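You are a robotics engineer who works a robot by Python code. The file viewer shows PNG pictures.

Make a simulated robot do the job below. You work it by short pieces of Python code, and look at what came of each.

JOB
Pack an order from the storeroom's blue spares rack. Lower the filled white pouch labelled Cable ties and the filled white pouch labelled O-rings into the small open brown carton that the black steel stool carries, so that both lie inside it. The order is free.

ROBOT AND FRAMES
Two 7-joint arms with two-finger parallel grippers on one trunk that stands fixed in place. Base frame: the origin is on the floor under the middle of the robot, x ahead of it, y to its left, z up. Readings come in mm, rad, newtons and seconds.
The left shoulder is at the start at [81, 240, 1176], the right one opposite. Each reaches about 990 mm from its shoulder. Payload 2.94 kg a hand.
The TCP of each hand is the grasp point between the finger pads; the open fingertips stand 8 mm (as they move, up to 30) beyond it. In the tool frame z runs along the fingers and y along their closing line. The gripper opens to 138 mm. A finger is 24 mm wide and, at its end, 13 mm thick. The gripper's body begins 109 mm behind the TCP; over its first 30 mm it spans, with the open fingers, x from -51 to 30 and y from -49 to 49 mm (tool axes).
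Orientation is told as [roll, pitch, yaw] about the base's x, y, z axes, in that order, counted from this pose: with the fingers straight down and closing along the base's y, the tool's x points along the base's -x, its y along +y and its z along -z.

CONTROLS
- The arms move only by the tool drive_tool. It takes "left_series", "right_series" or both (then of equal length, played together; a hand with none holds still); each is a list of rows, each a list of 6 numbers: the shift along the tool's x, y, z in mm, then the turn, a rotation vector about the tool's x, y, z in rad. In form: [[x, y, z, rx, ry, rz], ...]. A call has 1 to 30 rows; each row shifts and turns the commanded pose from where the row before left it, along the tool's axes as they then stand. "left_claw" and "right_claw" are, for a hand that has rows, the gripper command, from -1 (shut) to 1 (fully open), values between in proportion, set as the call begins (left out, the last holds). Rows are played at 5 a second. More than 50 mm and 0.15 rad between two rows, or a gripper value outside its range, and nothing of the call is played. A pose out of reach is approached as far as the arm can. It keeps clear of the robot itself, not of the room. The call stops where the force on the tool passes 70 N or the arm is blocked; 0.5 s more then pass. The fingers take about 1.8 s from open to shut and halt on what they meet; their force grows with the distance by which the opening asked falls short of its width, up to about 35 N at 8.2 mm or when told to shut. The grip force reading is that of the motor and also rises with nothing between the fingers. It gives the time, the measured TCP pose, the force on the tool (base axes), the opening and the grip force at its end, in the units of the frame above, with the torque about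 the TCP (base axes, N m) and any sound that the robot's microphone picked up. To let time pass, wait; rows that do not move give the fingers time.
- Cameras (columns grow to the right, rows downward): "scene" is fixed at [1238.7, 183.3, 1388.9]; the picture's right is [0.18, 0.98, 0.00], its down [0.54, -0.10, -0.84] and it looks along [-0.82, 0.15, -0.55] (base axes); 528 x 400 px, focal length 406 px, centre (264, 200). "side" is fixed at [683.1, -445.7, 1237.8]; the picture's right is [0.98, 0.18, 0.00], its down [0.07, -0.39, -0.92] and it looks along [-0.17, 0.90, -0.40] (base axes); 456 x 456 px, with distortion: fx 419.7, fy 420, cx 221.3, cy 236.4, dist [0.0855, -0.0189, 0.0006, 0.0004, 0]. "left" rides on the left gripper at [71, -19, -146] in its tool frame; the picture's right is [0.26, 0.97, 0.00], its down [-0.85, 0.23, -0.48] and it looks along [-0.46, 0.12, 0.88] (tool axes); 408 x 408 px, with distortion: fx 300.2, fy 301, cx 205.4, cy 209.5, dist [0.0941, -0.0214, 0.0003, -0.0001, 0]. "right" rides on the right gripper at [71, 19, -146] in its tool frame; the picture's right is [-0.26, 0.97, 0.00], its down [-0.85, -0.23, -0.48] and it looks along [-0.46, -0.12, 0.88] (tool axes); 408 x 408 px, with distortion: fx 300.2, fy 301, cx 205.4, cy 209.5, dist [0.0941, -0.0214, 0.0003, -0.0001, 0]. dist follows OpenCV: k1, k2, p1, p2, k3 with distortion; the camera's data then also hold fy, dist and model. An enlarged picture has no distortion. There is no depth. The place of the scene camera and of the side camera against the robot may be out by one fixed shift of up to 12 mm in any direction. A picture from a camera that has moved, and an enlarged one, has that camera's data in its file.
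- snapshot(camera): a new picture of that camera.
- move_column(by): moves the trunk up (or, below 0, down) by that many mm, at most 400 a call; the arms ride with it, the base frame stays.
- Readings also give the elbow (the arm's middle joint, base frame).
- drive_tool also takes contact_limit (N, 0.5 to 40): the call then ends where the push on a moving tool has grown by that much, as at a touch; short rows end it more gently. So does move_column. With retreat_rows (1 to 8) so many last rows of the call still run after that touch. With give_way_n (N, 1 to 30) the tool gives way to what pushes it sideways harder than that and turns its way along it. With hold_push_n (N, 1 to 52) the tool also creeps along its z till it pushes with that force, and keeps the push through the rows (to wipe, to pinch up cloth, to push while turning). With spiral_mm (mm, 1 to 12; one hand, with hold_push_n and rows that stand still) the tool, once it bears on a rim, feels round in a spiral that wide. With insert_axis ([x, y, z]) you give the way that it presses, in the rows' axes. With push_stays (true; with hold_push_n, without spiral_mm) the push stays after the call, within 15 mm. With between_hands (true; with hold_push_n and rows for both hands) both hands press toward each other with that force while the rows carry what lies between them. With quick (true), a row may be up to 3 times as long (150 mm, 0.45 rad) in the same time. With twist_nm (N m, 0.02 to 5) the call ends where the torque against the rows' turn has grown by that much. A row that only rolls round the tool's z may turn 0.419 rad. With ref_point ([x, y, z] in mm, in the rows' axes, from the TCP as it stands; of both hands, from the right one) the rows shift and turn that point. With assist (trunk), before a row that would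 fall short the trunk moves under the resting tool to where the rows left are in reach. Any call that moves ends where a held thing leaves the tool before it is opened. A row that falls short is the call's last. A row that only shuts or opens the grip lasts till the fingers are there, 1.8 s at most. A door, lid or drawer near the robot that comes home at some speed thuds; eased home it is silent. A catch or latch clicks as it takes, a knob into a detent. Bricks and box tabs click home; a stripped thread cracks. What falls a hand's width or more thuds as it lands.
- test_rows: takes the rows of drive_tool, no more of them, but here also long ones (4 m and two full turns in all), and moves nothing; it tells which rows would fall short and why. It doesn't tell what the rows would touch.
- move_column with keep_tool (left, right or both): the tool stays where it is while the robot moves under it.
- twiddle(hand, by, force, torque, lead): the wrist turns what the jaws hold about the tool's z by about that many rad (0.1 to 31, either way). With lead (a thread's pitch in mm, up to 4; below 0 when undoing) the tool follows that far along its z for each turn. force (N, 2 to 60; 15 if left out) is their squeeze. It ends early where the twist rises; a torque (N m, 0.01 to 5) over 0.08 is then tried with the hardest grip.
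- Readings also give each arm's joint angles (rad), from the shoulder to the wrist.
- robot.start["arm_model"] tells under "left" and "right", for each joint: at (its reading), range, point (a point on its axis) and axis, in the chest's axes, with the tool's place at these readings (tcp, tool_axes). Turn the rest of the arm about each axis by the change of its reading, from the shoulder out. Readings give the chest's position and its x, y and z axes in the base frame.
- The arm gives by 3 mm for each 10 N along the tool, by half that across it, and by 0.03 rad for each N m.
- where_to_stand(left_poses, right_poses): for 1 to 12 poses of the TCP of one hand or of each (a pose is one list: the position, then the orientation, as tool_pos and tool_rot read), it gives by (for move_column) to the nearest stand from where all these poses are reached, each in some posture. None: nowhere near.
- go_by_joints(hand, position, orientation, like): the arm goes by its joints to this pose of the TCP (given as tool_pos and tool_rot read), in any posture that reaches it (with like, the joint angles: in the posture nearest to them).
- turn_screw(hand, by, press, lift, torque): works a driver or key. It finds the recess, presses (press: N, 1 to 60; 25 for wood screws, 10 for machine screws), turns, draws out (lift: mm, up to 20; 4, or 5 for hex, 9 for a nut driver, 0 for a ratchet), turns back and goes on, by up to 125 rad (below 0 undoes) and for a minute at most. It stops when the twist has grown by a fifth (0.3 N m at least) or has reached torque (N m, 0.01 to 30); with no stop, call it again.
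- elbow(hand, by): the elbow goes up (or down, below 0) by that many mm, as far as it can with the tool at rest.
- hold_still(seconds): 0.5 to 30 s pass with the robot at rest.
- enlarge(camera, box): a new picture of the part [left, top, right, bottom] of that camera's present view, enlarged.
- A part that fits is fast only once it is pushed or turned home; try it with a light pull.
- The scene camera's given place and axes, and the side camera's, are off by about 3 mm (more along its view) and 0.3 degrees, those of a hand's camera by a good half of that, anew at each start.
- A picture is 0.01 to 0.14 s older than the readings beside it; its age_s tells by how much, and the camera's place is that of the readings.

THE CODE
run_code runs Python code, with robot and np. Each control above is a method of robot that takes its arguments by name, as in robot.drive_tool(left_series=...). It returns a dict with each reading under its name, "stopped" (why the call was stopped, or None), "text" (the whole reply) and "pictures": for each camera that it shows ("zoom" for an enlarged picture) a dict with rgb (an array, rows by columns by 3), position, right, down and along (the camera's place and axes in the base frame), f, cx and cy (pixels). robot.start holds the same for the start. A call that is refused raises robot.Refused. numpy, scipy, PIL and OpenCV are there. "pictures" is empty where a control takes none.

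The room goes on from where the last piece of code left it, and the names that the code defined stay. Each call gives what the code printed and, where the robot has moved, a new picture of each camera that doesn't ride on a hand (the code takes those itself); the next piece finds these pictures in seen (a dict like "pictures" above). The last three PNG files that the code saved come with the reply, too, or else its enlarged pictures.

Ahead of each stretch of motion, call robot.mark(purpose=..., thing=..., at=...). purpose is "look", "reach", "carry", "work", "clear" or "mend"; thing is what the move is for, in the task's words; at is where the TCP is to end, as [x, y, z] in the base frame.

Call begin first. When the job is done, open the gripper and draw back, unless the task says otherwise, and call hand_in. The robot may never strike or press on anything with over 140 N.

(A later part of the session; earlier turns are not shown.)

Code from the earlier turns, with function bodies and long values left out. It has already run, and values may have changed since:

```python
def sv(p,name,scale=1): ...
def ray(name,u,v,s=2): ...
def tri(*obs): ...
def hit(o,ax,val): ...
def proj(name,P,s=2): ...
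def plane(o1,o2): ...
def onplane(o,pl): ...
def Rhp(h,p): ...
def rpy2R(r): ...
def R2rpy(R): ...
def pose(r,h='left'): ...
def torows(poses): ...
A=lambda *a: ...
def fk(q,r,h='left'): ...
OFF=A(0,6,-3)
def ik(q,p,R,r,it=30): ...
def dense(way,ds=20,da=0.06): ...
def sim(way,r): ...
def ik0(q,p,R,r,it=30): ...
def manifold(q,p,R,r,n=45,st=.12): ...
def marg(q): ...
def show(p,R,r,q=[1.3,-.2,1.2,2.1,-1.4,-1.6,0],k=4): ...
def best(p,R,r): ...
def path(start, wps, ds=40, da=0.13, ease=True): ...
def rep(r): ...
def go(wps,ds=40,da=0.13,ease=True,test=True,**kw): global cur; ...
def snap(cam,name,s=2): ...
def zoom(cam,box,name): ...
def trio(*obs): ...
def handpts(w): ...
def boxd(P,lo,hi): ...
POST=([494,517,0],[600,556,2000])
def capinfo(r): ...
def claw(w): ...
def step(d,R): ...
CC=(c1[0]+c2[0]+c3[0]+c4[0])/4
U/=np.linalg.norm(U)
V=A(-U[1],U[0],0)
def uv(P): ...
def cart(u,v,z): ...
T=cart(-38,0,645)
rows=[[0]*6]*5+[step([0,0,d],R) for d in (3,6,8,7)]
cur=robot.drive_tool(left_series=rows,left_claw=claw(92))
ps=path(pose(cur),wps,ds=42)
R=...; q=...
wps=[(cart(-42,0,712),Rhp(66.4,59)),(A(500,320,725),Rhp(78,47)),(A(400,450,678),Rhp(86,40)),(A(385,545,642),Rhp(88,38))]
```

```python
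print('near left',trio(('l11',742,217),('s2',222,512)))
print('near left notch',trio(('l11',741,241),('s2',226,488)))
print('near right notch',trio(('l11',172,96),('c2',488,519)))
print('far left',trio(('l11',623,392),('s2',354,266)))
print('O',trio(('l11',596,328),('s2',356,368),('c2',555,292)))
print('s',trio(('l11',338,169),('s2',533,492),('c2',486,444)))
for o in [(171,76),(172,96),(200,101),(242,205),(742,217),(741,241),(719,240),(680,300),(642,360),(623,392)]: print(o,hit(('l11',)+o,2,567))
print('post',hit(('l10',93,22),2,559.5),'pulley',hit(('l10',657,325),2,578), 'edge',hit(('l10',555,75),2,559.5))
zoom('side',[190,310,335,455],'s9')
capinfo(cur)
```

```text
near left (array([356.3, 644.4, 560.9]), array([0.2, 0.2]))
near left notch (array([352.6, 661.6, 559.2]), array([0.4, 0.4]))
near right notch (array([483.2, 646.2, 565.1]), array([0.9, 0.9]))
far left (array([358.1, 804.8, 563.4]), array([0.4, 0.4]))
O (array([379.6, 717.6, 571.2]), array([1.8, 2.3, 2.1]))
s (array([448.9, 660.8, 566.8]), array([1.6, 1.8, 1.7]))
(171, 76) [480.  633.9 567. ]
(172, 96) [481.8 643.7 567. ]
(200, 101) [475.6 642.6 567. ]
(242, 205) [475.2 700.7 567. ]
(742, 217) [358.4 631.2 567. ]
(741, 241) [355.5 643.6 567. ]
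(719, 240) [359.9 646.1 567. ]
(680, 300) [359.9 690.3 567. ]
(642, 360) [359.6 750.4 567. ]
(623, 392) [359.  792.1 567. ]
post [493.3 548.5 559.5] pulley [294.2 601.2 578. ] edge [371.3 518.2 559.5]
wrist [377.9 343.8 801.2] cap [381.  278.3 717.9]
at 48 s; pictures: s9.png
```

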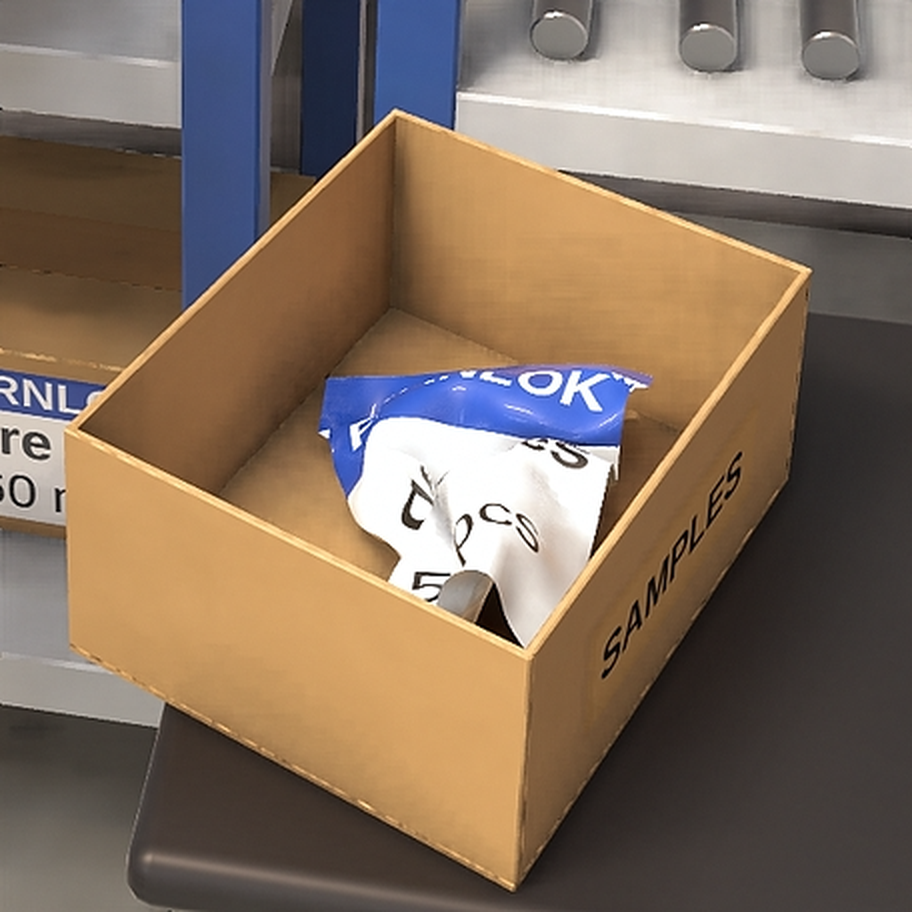

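```python
robot.mark(purpose='reach',thing='pouch labelled O-rings',at=[418.5,682,576])
Rg=Rhp(90,35)
wps=[(A(388,635,614),Rhp(90,36)),(A(417,674,598),Rg),(A(418.5,682,583),Rg)]
for p,R in path(pose(cur),wps,ds=22):
    H=p+handpts(135)@R.T
    print(p,round(boxd(H,*POST).min()),round(boxd(H,[210,550,555],[297,640,584]).min()))
go(wps,ds=22,left_claw=claw(135))
snap('left','l12');zoom('scene',[330,220,430,320],'c9');capinfo(cur)
```

```text
[384.8 545.5 642.2] 20 43
[384.8 552.3 640.3] 20 41
[384.9 565.9 636.5] 20 38
[385.3 585.2 630.7] 19 32
[386.  604.4 624.6] 18 27
[387.1 623.5 618.1] 17 21
[390.4 642.1 611.6] 21 18
[402.9 657.1 607. ] 28 31
[415.7 671.1 600.3] 29 35
[418.2 679.3 589.5] 27 34
[418.5 682.  583. ] 27 33
10 rows; every row is in reach
stopped None t 50.4 pos [420.3 681.6 583.1] head 90.0 pitch 35.1 roll -0.1
F [-0.3, -0.7, -1.6] M [-0.02, 0.05, 0.0] w 134.5 gf 0.1 elbow [97.2, 360.5, 794.8] q [0.108, 0.3, 0.141, 1.265, -0.693, -1.269, 1.674] chest [37.4, 0.2, 1151.7]
wrist [419.8 471.8 730.8] cap [409.  411.2 644.6]
at 51 s; pictures: scene, side, l12.png, c9.png
```

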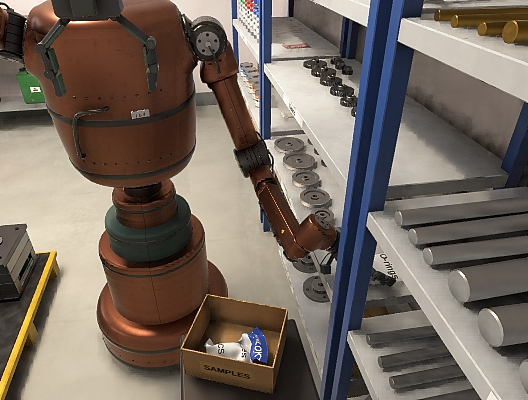

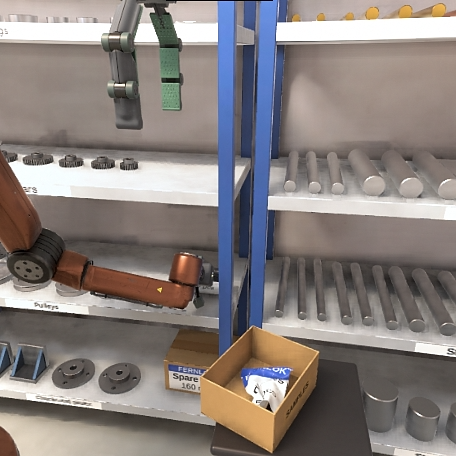

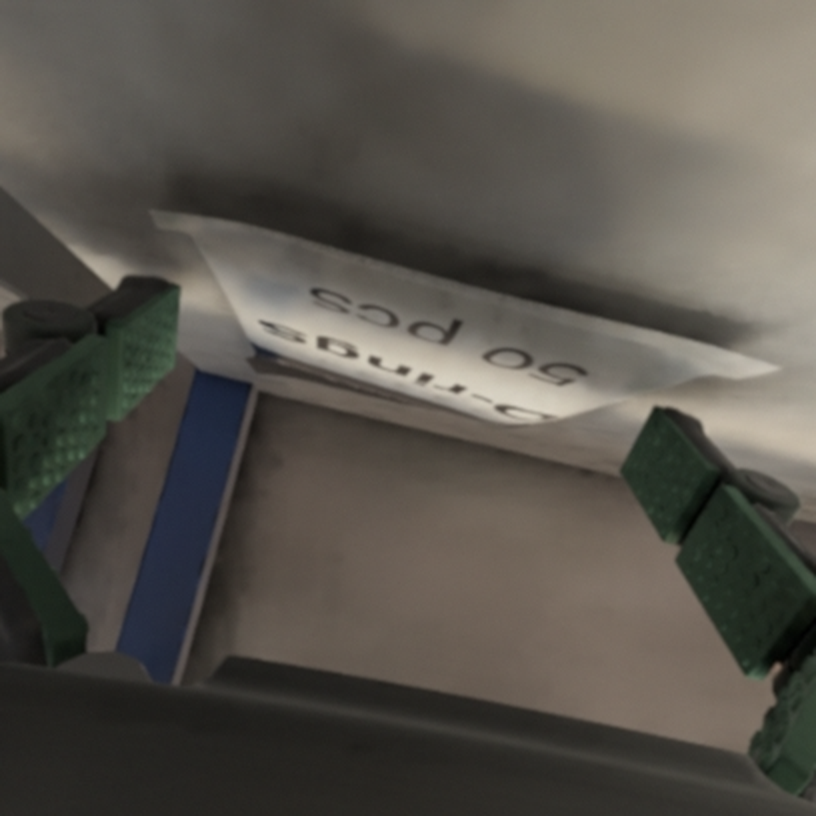

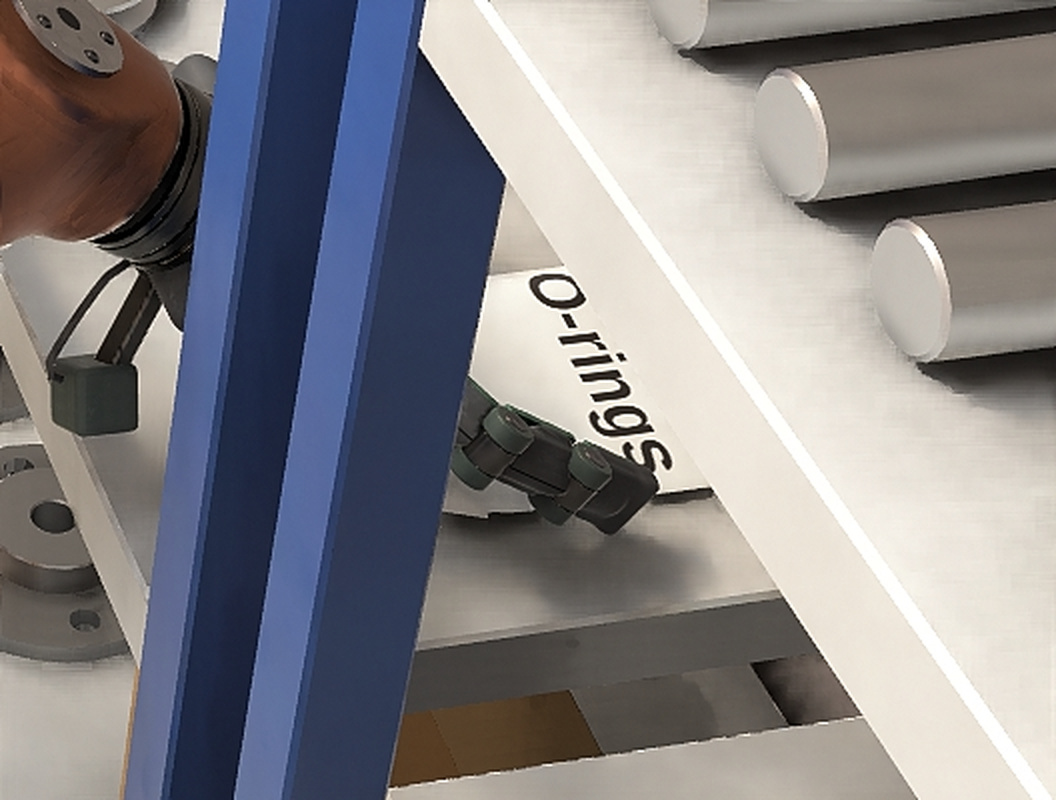

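```python
p,R=pose(cur)
rows=[step([-.5,0,-2.2],R)]*2+[step([0,0,-1.3],R)]*8
cur=robot.drive_tool(left_series=rows,contact_limit=3);rep(cur)
if cur['stopped'] and 571<cur['left_tool_pos'][2]<578:
    cur=robot.drive_tool(left_series=[step([0,0,3],R),step([0,0,1.5],R),step([0,0,1.5],R)],left_claw=claw(95));rep(cur)
snap('left','l12');zoom('scene',[330,220,430,320],'c9')
```

```text
stopped stopped in row 7 (left hand): the force on the tool changed by as much as was asked; the commanded pose now lies on the row's line, as far along as the tool got t 52.5 pos [419.7 681.3 575.8] head 89.9 pitch 35.1 roll -0.0
F [-0.3, -0.4, 2.1] M [-0.01, -0.02, 0.02] w 134.5 gf 0.3 elbow [95.8, 362.2, 793.8] q [0.11, 0.298, 0.138, 1.241, -0.7, -1.253, 1.689] chest [37.3, -0.0, 1151.7]
stopped None t 54.1 pos [421.6 680.9 584. ] head 89.9 pitch 34.5 roll 0.0
F [-0.3, -3.0, 4.5] M [0.0, 0.12, 0.07] w 91.9 gf 1.7 elbow [92.5, 360.5, 793.2] q [0.106, 0.297, 0.138, 1.264, -0.709, -1.269, 1.679] chest [37.1, -0.3, 1151.7]
at 55 s; pictures: scene, side, l12.png, c9.png
```

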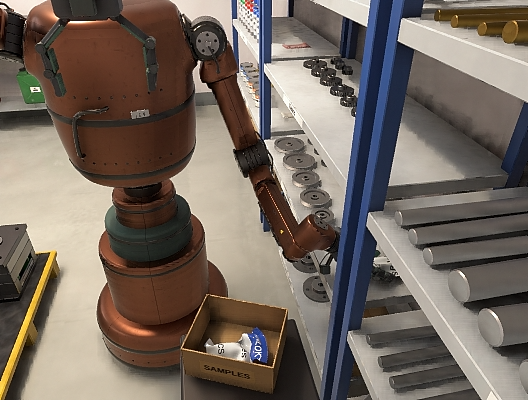

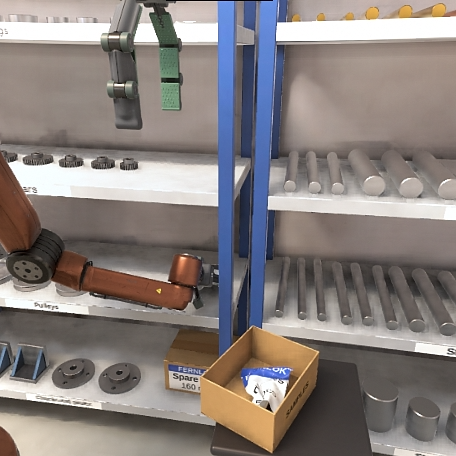

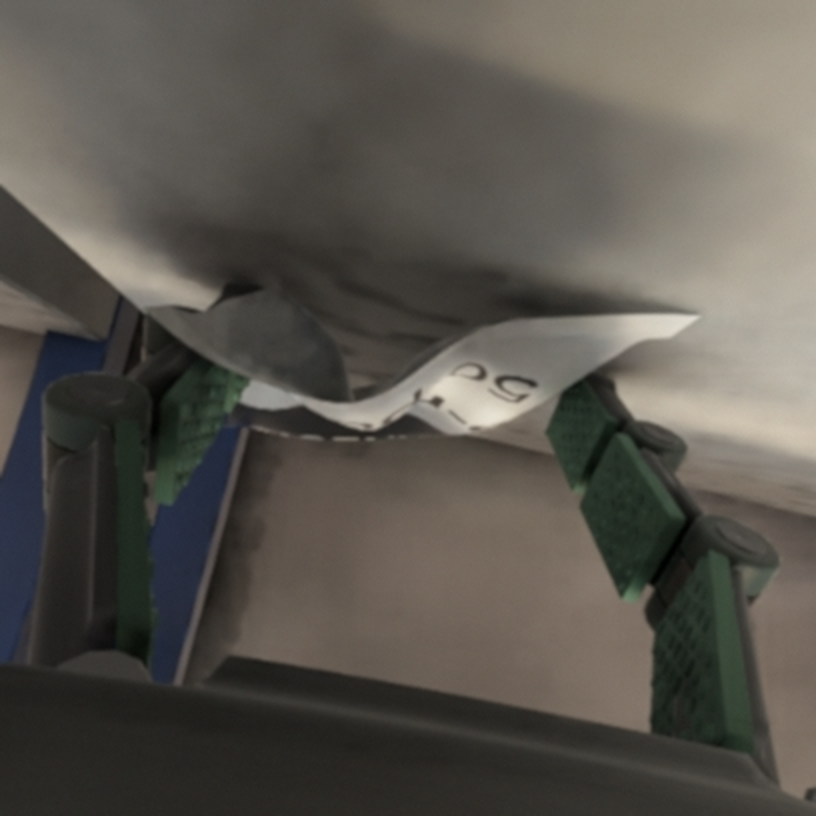

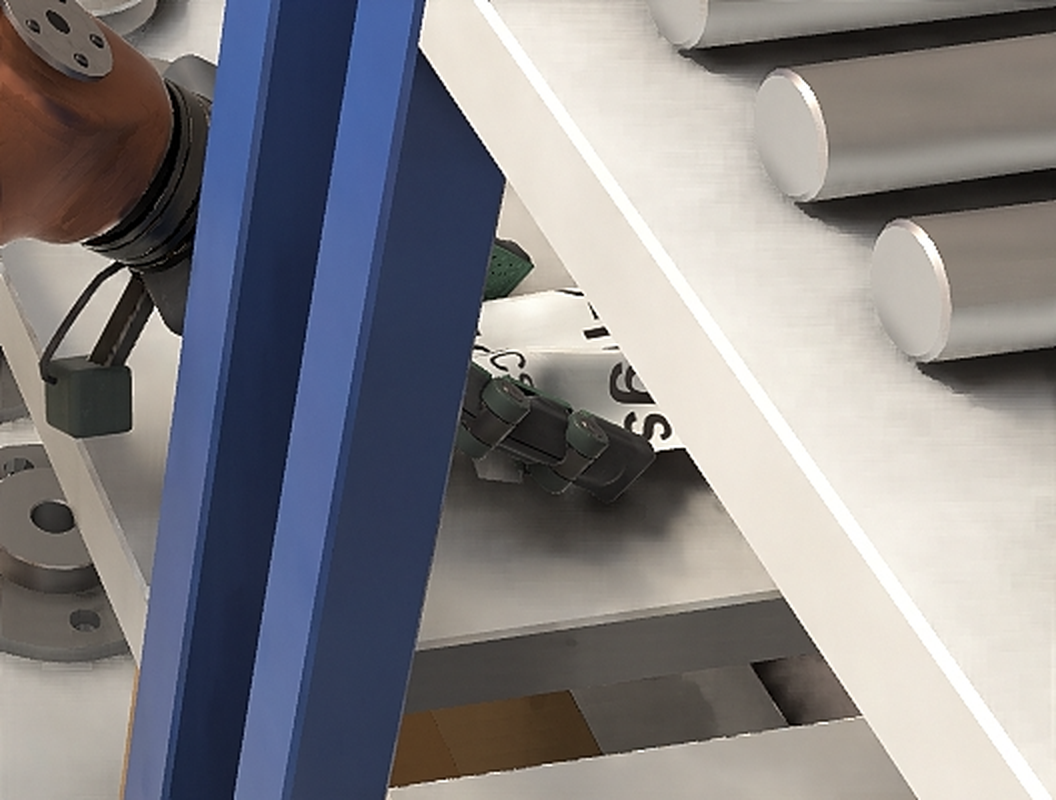

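```python
p,R=pose(cur)
cur=robot.drive_tool(left_series=[step([0,0,2.5],R),step([0,0,1.5],R),step([0,0,.5],R)]+[[0]*6]*6,left_claw=claw(7));rep(cur)
snap('left','l12');zoom('scene',[330,220,430,320],'c9')
r=robot.snapshot(camera='side');print(r.get('left_grip_width'),r.get('left_gripper_force'))
```

```text
stopped None t 60.4 pos [421.  681.6 588.1] head 89.9 pitch 34.5 roll 0.1
F [0.3, 1.0, 4.8] M [0.07, 0.02, 0.0] w 13.2 gf 17.9 elbow [94.5, 359.6, 792.8] q [0.105, 0.298, 0.143, 1.278, -0.703, -1.274, 1.665] chest [37.1, -0.2, 1151.8]
None None
at 62 s; pictures: scene, side, l12.png, c9.png
```

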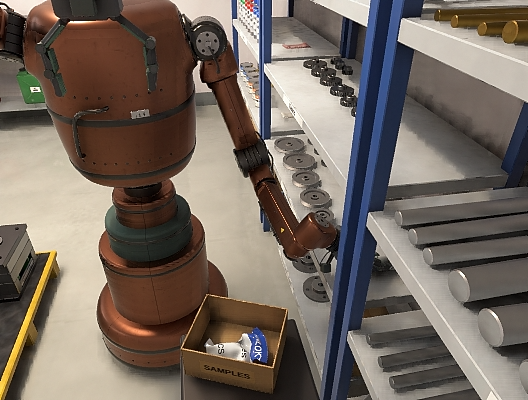

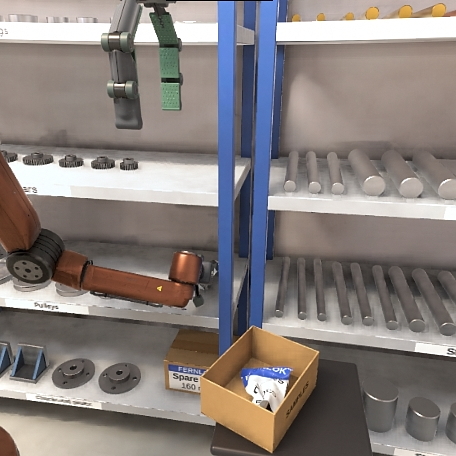

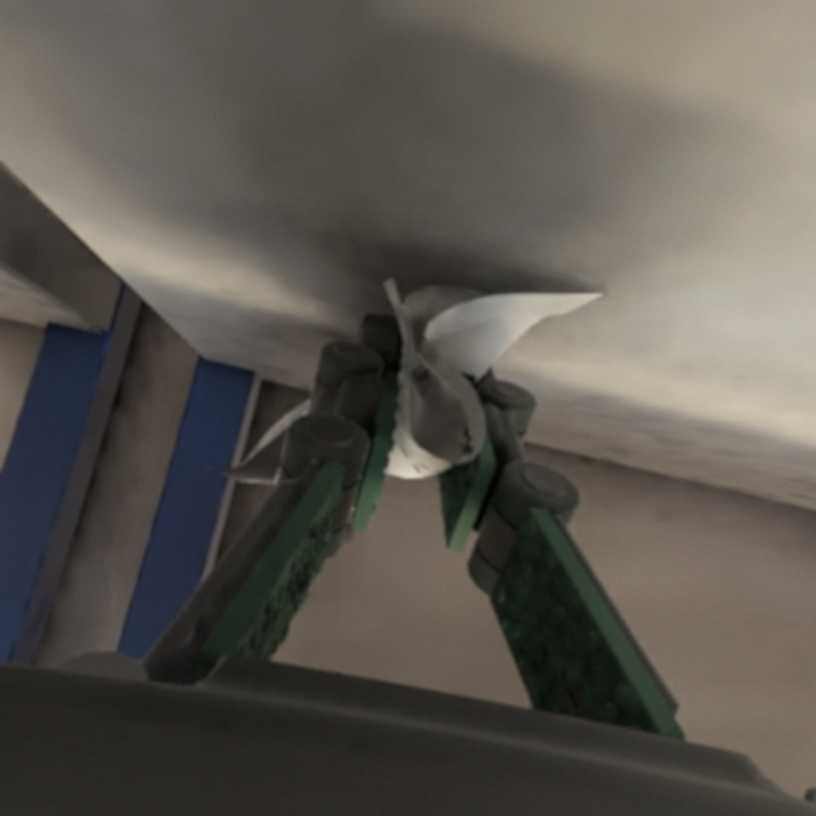

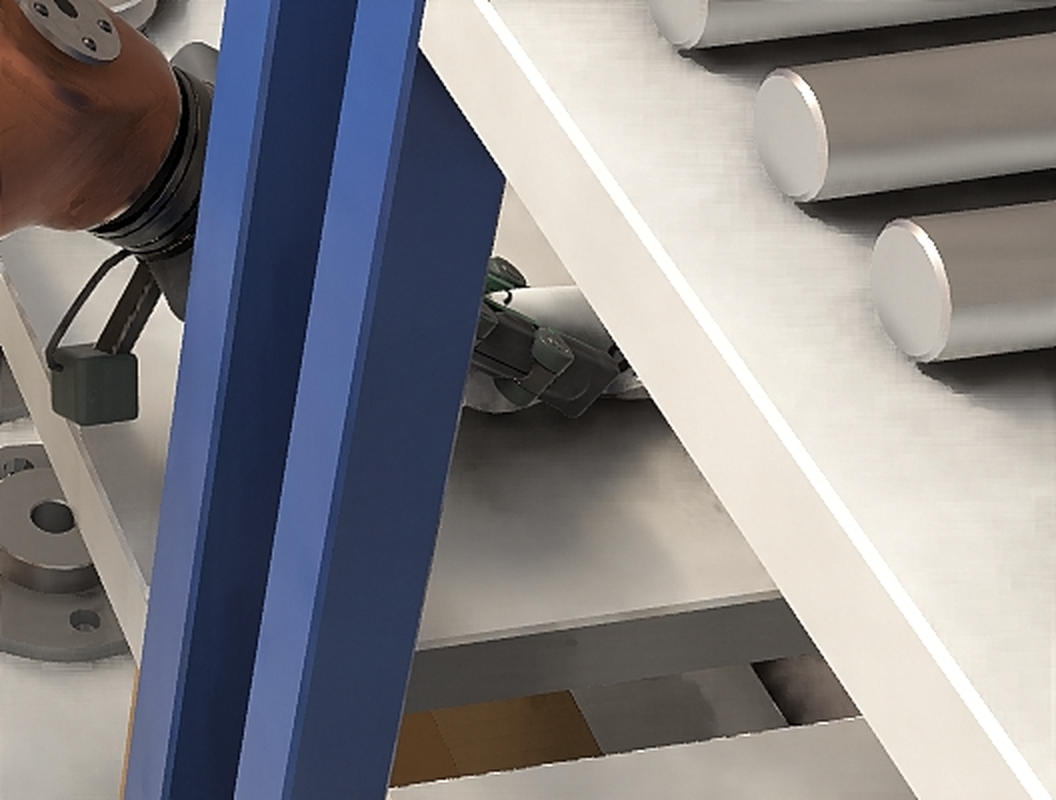

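```python
robot.mark(purpose='carry',thing='pouch labelled O-rings',at=cart(-30,30,622).tolist())
go([(A(417,672,612),Rhp(90,35)),(A(398,585,642),Rhp(87,35))],ds=24)
snap('left','l12');zoom('side',[140,220,240,320],'s10')
wps=[(A(395,470,690),Rhp(84,37)),(A(420,372,730),Rhp(80,41)),(A(510,285,748),Rhp(73,48)),(cart(-34,24,735),Rhp(66.4,56))]
rows=torows(path(pose(cur),wps,ds=32));print(len(rows),robot.test_rows(left_series=rows)['text'])
```

```text
8 rows; every row is in reach
stopped None t 65.1 pos [394.1 586.  640.6] head 87.2 pitch 35.5 roll -0.2
F [0.2, 0.0, -0.8] M [-0.03, 0.01, 0.08] w 11.4 gf 15.8 elbow [39.1, 314.3, 779.8] q [-0.023, 0.168, 0.065, 1.653, -0.78, -1.459, 1.541] chest [37.2, 0.1, 1152.0]
17 every row is in reach
at 66 s; pictures: scene, side, l12.png, s10.png
```

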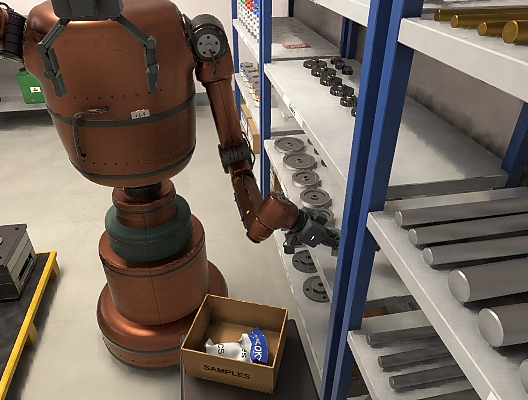

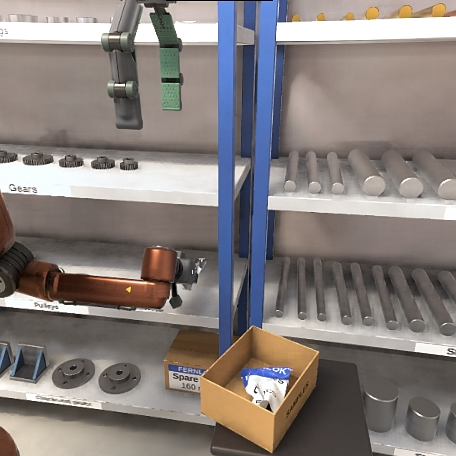

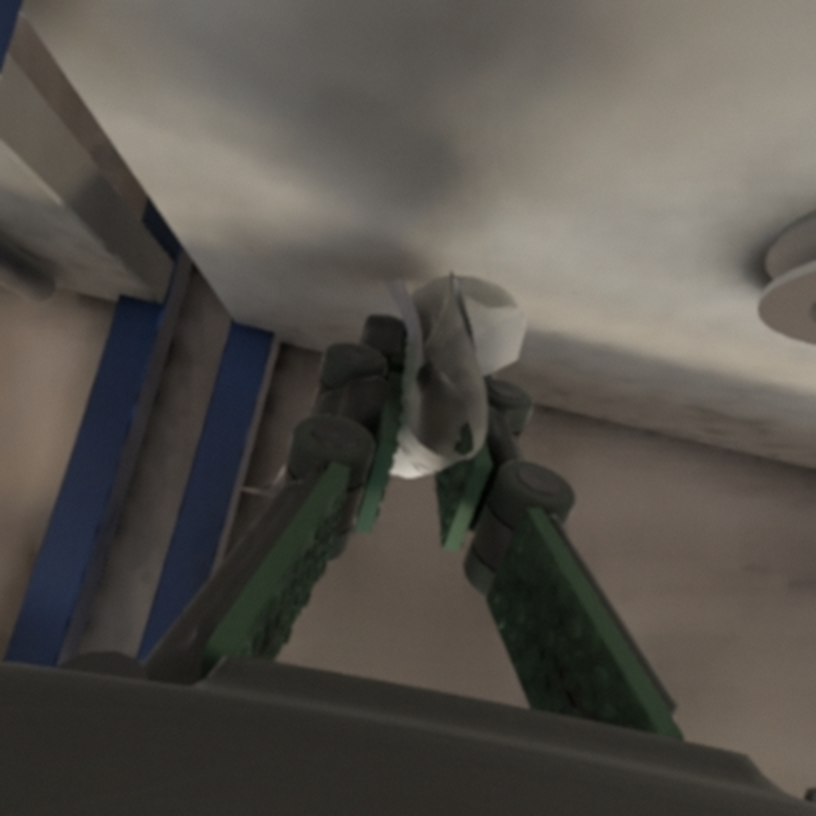

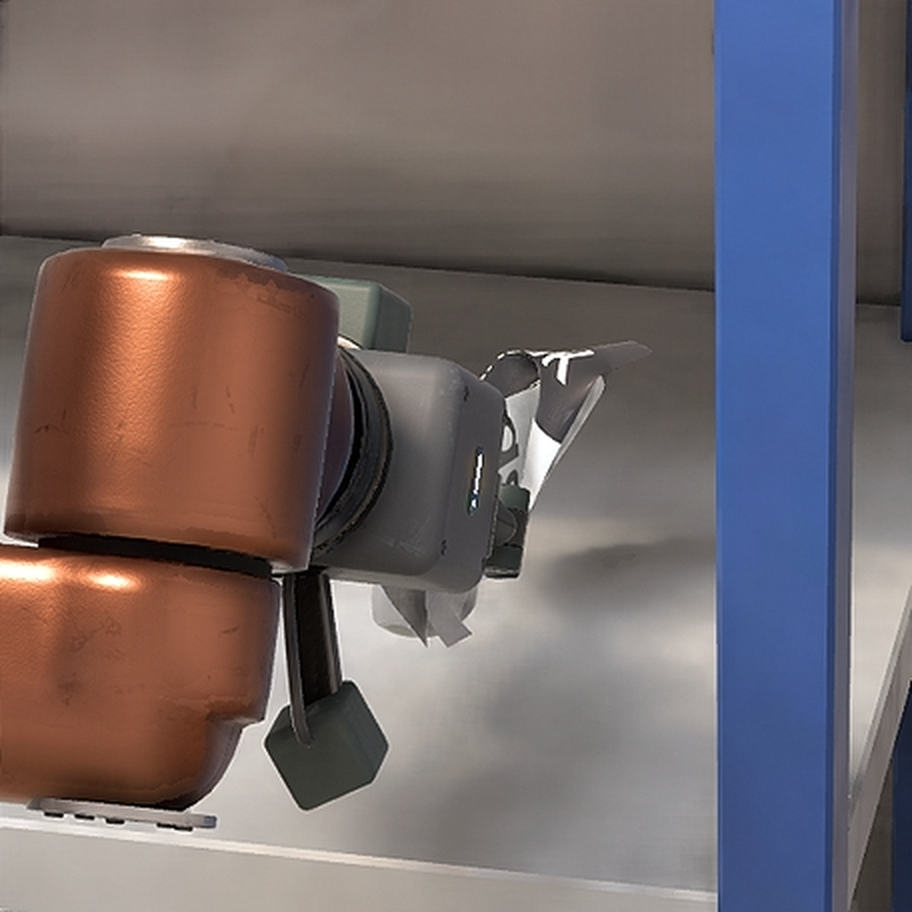

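```python
go(wps,ds=32,test=False)
snap('left','l13');zoom('side',[170,270,350,450],'s11');zoom('scene',[150,240,330,400],'c11')
```

```text
stopped None t 69.7 pos [604.2 215.9 735.8] head 66.2 pitch 56.1 roll 0.5
F [0.0, -0.1, -0.3] M [0.02, 0.0, -0.01] w 10.5 gf 13.5 elbow [228.7, 151.8, 825.3] q [0.532, -0.199, -0.171, 1.489, -0.71, -1.833, 1.323] chest [37.5, -0.1, 1151.9]
at 72 s; pictures: scene, side, l13.png, s11.png, c11.png
```

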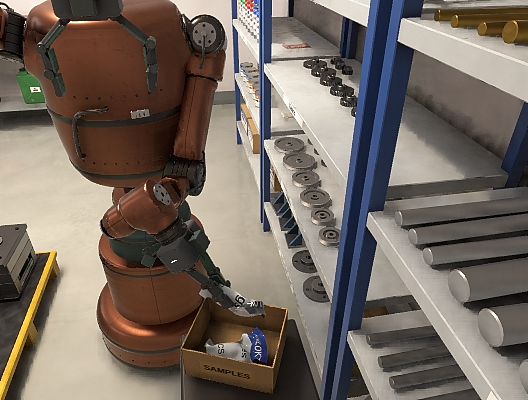

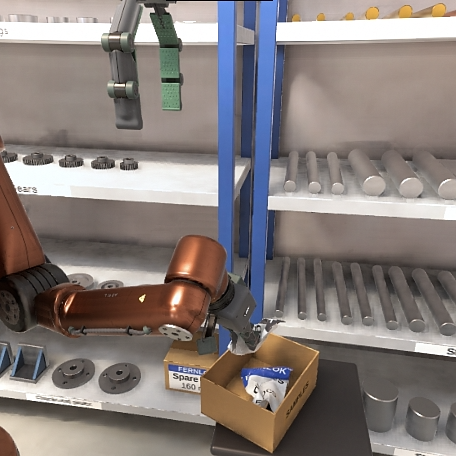

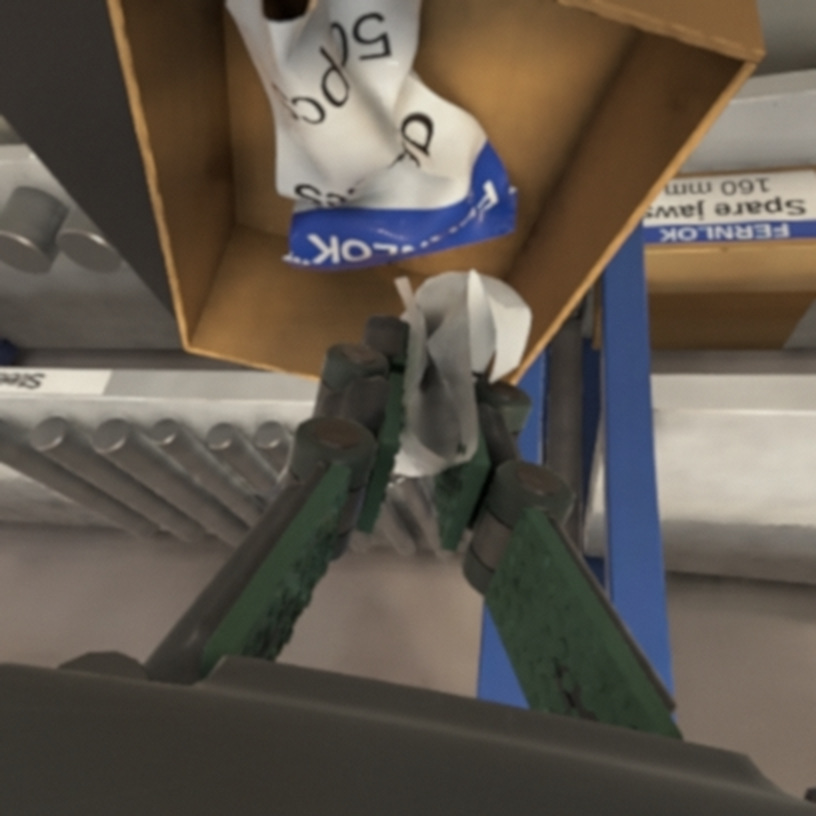

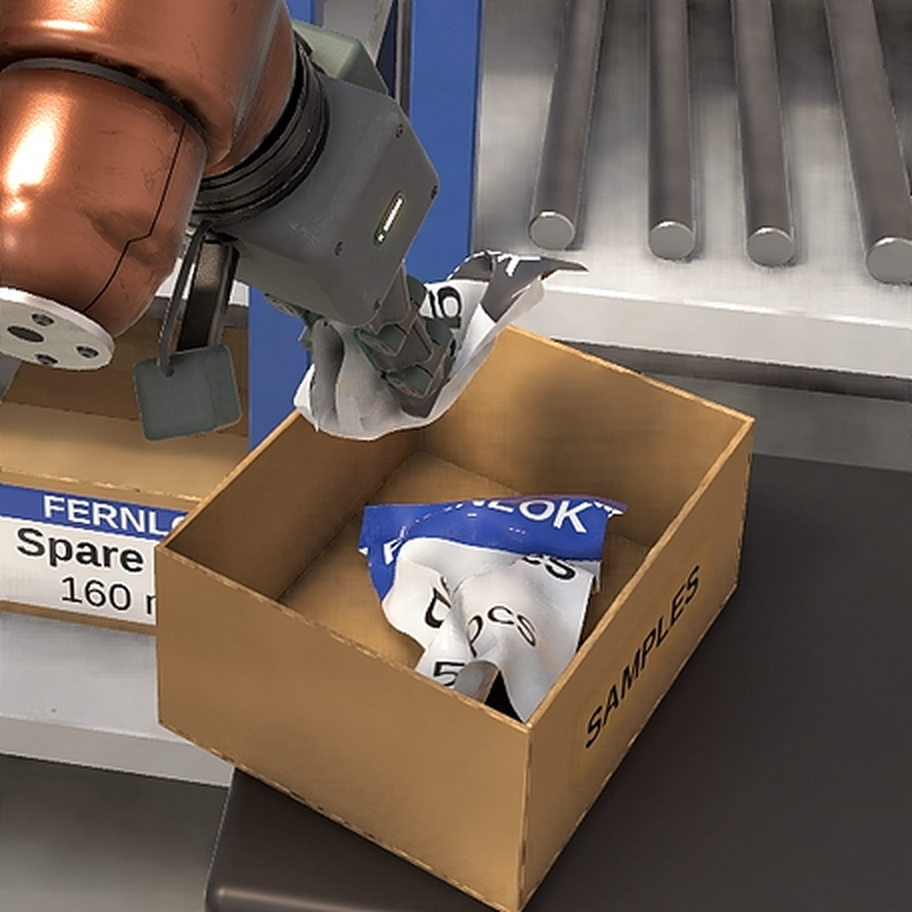

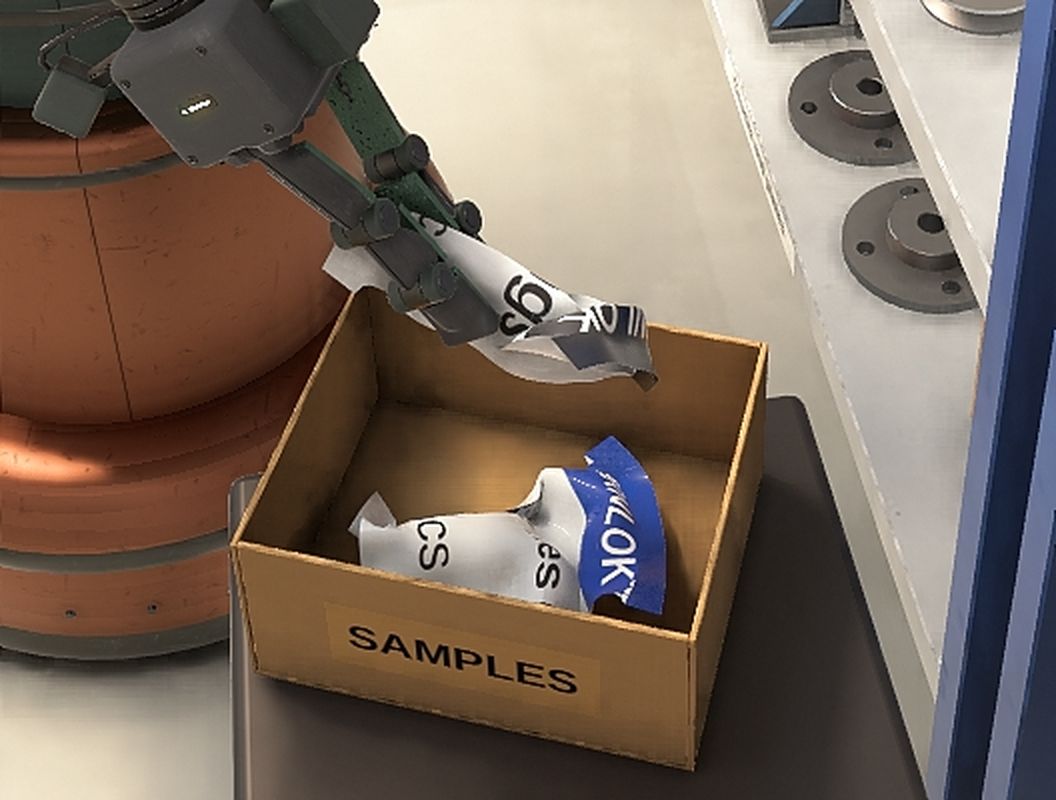

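```python
print('tcp',uv(pose(cur)[0]))
for n,o in [('held far right',(('c11',578,368),('s11',588,268))),('held near',(('c11',322,267),('l13',396,281))),('held near2',(('c11',351,291),('l13',408,278))),
 ('1 far left',(('c11',612,436),('s11',364,506),('l13',514,232))),('1 far right',(('c11',661,615),('s11',628,506),('l13',290,268))),('1 hump',(('c11',545,469),('s11',395,565),('l13',472,178))),('1 cs',(('c11',432,532),('s11',500,617),('l13',310,110))),('1 top',(('c11',612,540),('s11',538,513),('l13',354,252)))]:
    x,e=trio(*o);print(n,uv(x),e)
def hitv(o,v):
    c,d=ray(*o)
    if not o[0].startswith('l'):c=c+OFF
    return uv(c+d*(v-(c-CC)@V)/(d@V))
for o in [('c11',655,382),('c11',560,383),('c11',645,310)]: print(o,hitv(o,25),hitv(o,45),hitv(o,60))
print(hitv(('l13',531,312),45),hitv(('l13',531,312),60))
```

```text
tcp [-36.2  21.6 735.8]
held far right [ 39.  -29.7 749.3] [1.6 1.6]
held near [-85.5   7.1 738.3] [0.5 0.5]
held near2 [-73.5   9.6 725.3] [1.7 1.7]
1 far left [ 28.5  64.6 594.1] [1.8 1.9 1.9]
1 far right [ 76.  -37.6 610.3] [1.1 1.5 1.3]
1 hump [  3.2  35.1 597. ] [1.  2.2 2.4]
1 cs [-28.6 -31.2 627.4] [1.8 2.2 2. ]
1 top [ 47.2  -8.2 614. ] [1.3 2.  2.3]
('c11', 655, 382) [ 57.9  25.  682.2] [ 53.3  45.  658.6] [ 49.9  60.  640.9]
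('c11', 560, 383) [ 14.2  25.  670.1] [  8.2  45.  646.1] [  3.6  60.  628.1]
('c11', 645, 310) [ 53.4  25.  726.4] [ 48.7  45.  704.3] [ 45.1  60.  687.6]
[-59.3  45.  714.9] [-19.1  60.  679.8]
at 72 s; pictures: none, as the robot has not moved
```

```python
T=cart(-27,29,629)
robot.mark(purpose='carry',thing='pouch labelled O-rings',at=T.tolist())
go([(cart(-29,27,690),Rhp(66.4,54)),(T,Rhp(66.4,53))],ds=18)
print(uv(pose(cur)[0]))
snap('left','l13');zoom('side',[170,290,335,455],'s11');zoom('scene',[160,260,320,400],'c11')
```

```text
8 rows; every row is in reach
stopped None t 74.7 pos [602.  228.3 627.4] head 66.3 pitch 53.2 roll -0.4
F [-0.6, -0.8, 0.3] M [0.05, -0.01, 0.06] w 9.8 gf 11.8 elbow [200.0, 169.0, 808.3] q [0.433, -0.161, -0.216, 1.29, -0.712, -1.587, 1.515] chest [37.4, -0.1, 1151.5]
[-25.7  28.6 627.4]
at 77 s; pictures: scene, side, l13.png, s11.png, c11.png
```

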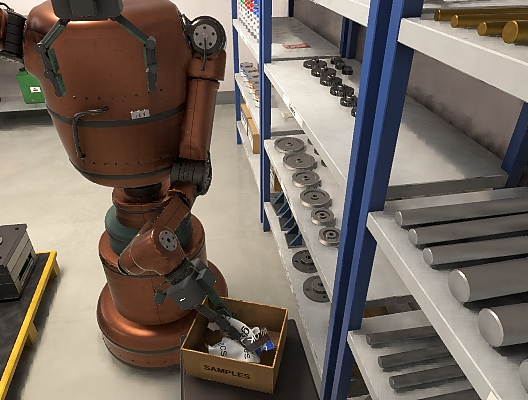

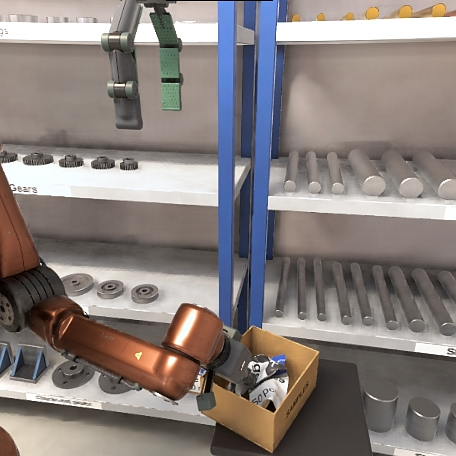

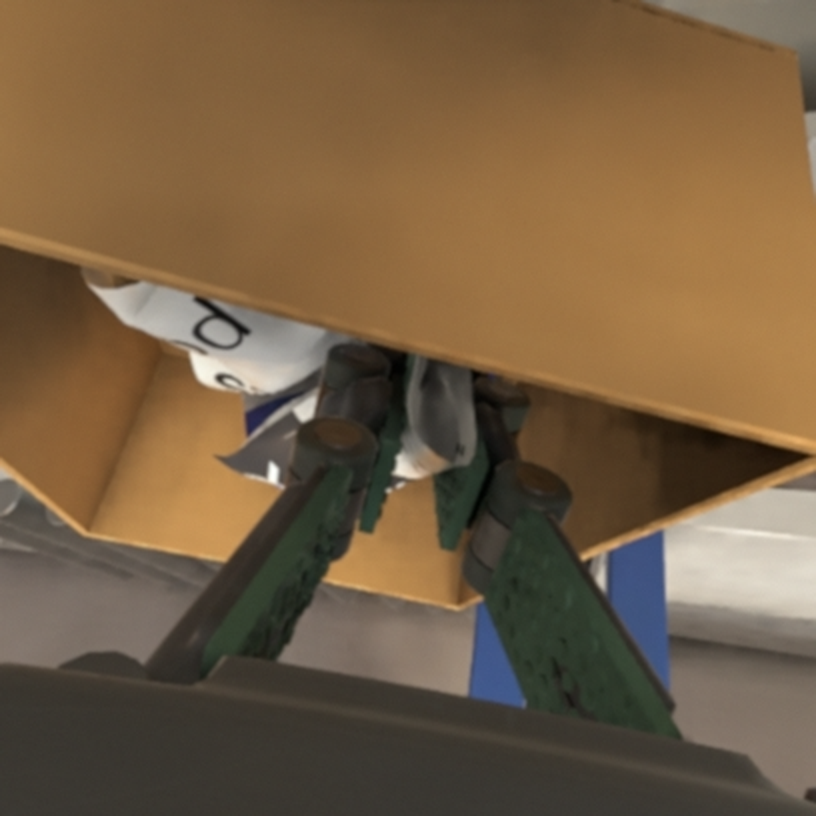

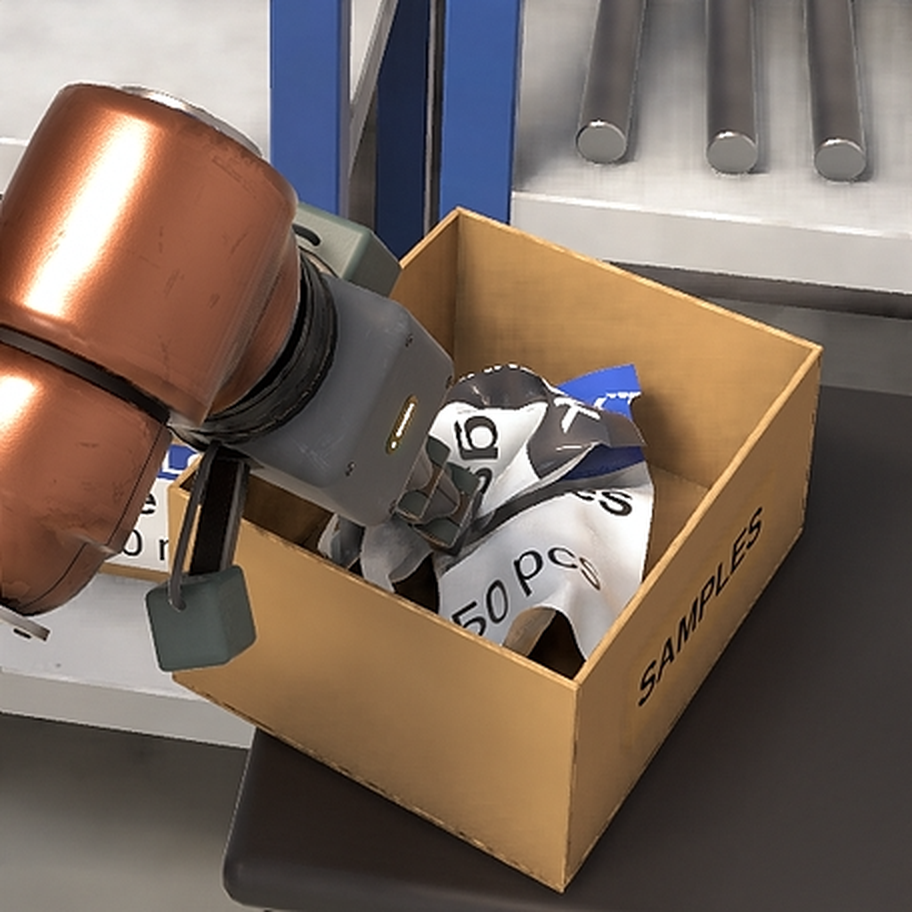

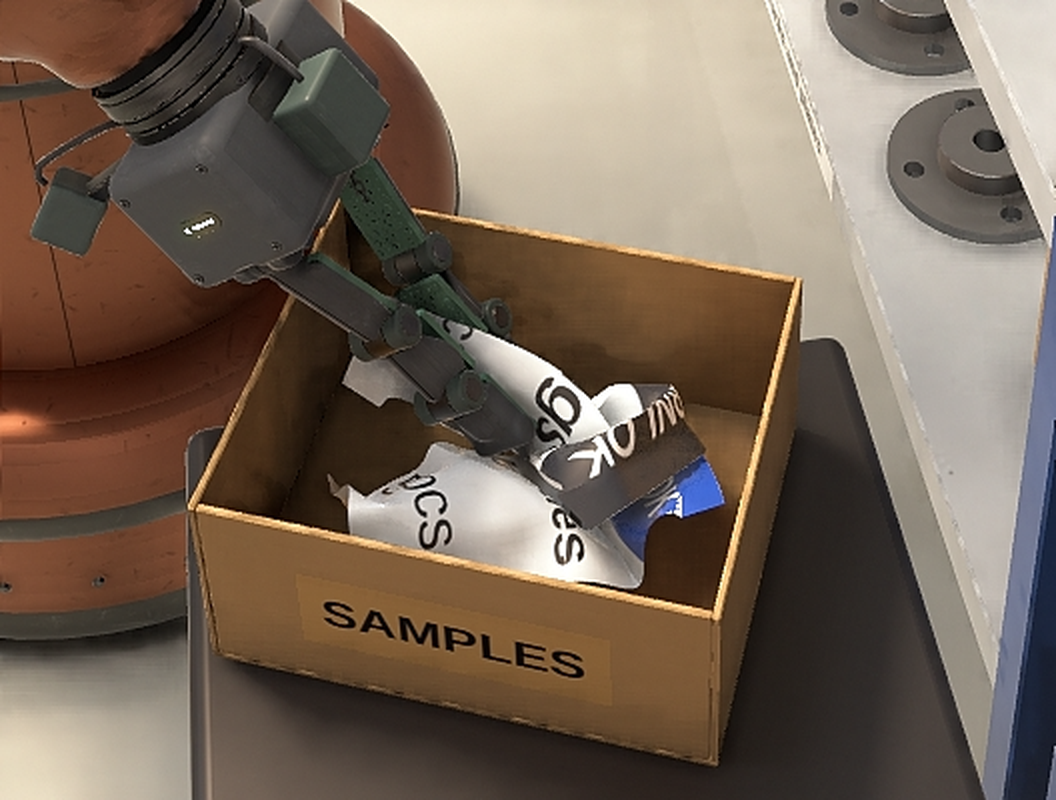

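```python
T=cart(-70,18,770)
robot.mark(purpose='clear',thing='pouch labelled O-rings',at=T.tolist())
p,R=pose(cur)
rows=[step(-5*V,R),step(-4*V,R),step(-2*V,R),[0]*6]+[step(A(0,0,d)-.3*d*U,R) for d in (4,8,10,10)]
cur=robot.drive_tool(left_series=rows,left_claw=claw(60));rep(cur)
snap('left','l13');zoom('side',[170,290,335,455],'s11');zoom('scene',[160,260,320,400],'c11')
```

```text
stopped None t 79.2 pos [607.8 215.8 660. ] head 66.3 pitch 52.6 roll -0.3
F [-0.1, 0.9, 0.4] M [-0.01, -0.02, 0.04] w 59.9 gf 0.1 elbow [210.5, 158.2, 815.2] q [0.471, -0.183, -0.216, 1.318, -0.735, -1.649, 1.485] chest [37.5, -0.1, 1151.5]
at 80 s; pictures: scene, side, l13.png, s11.png, c11.png
```

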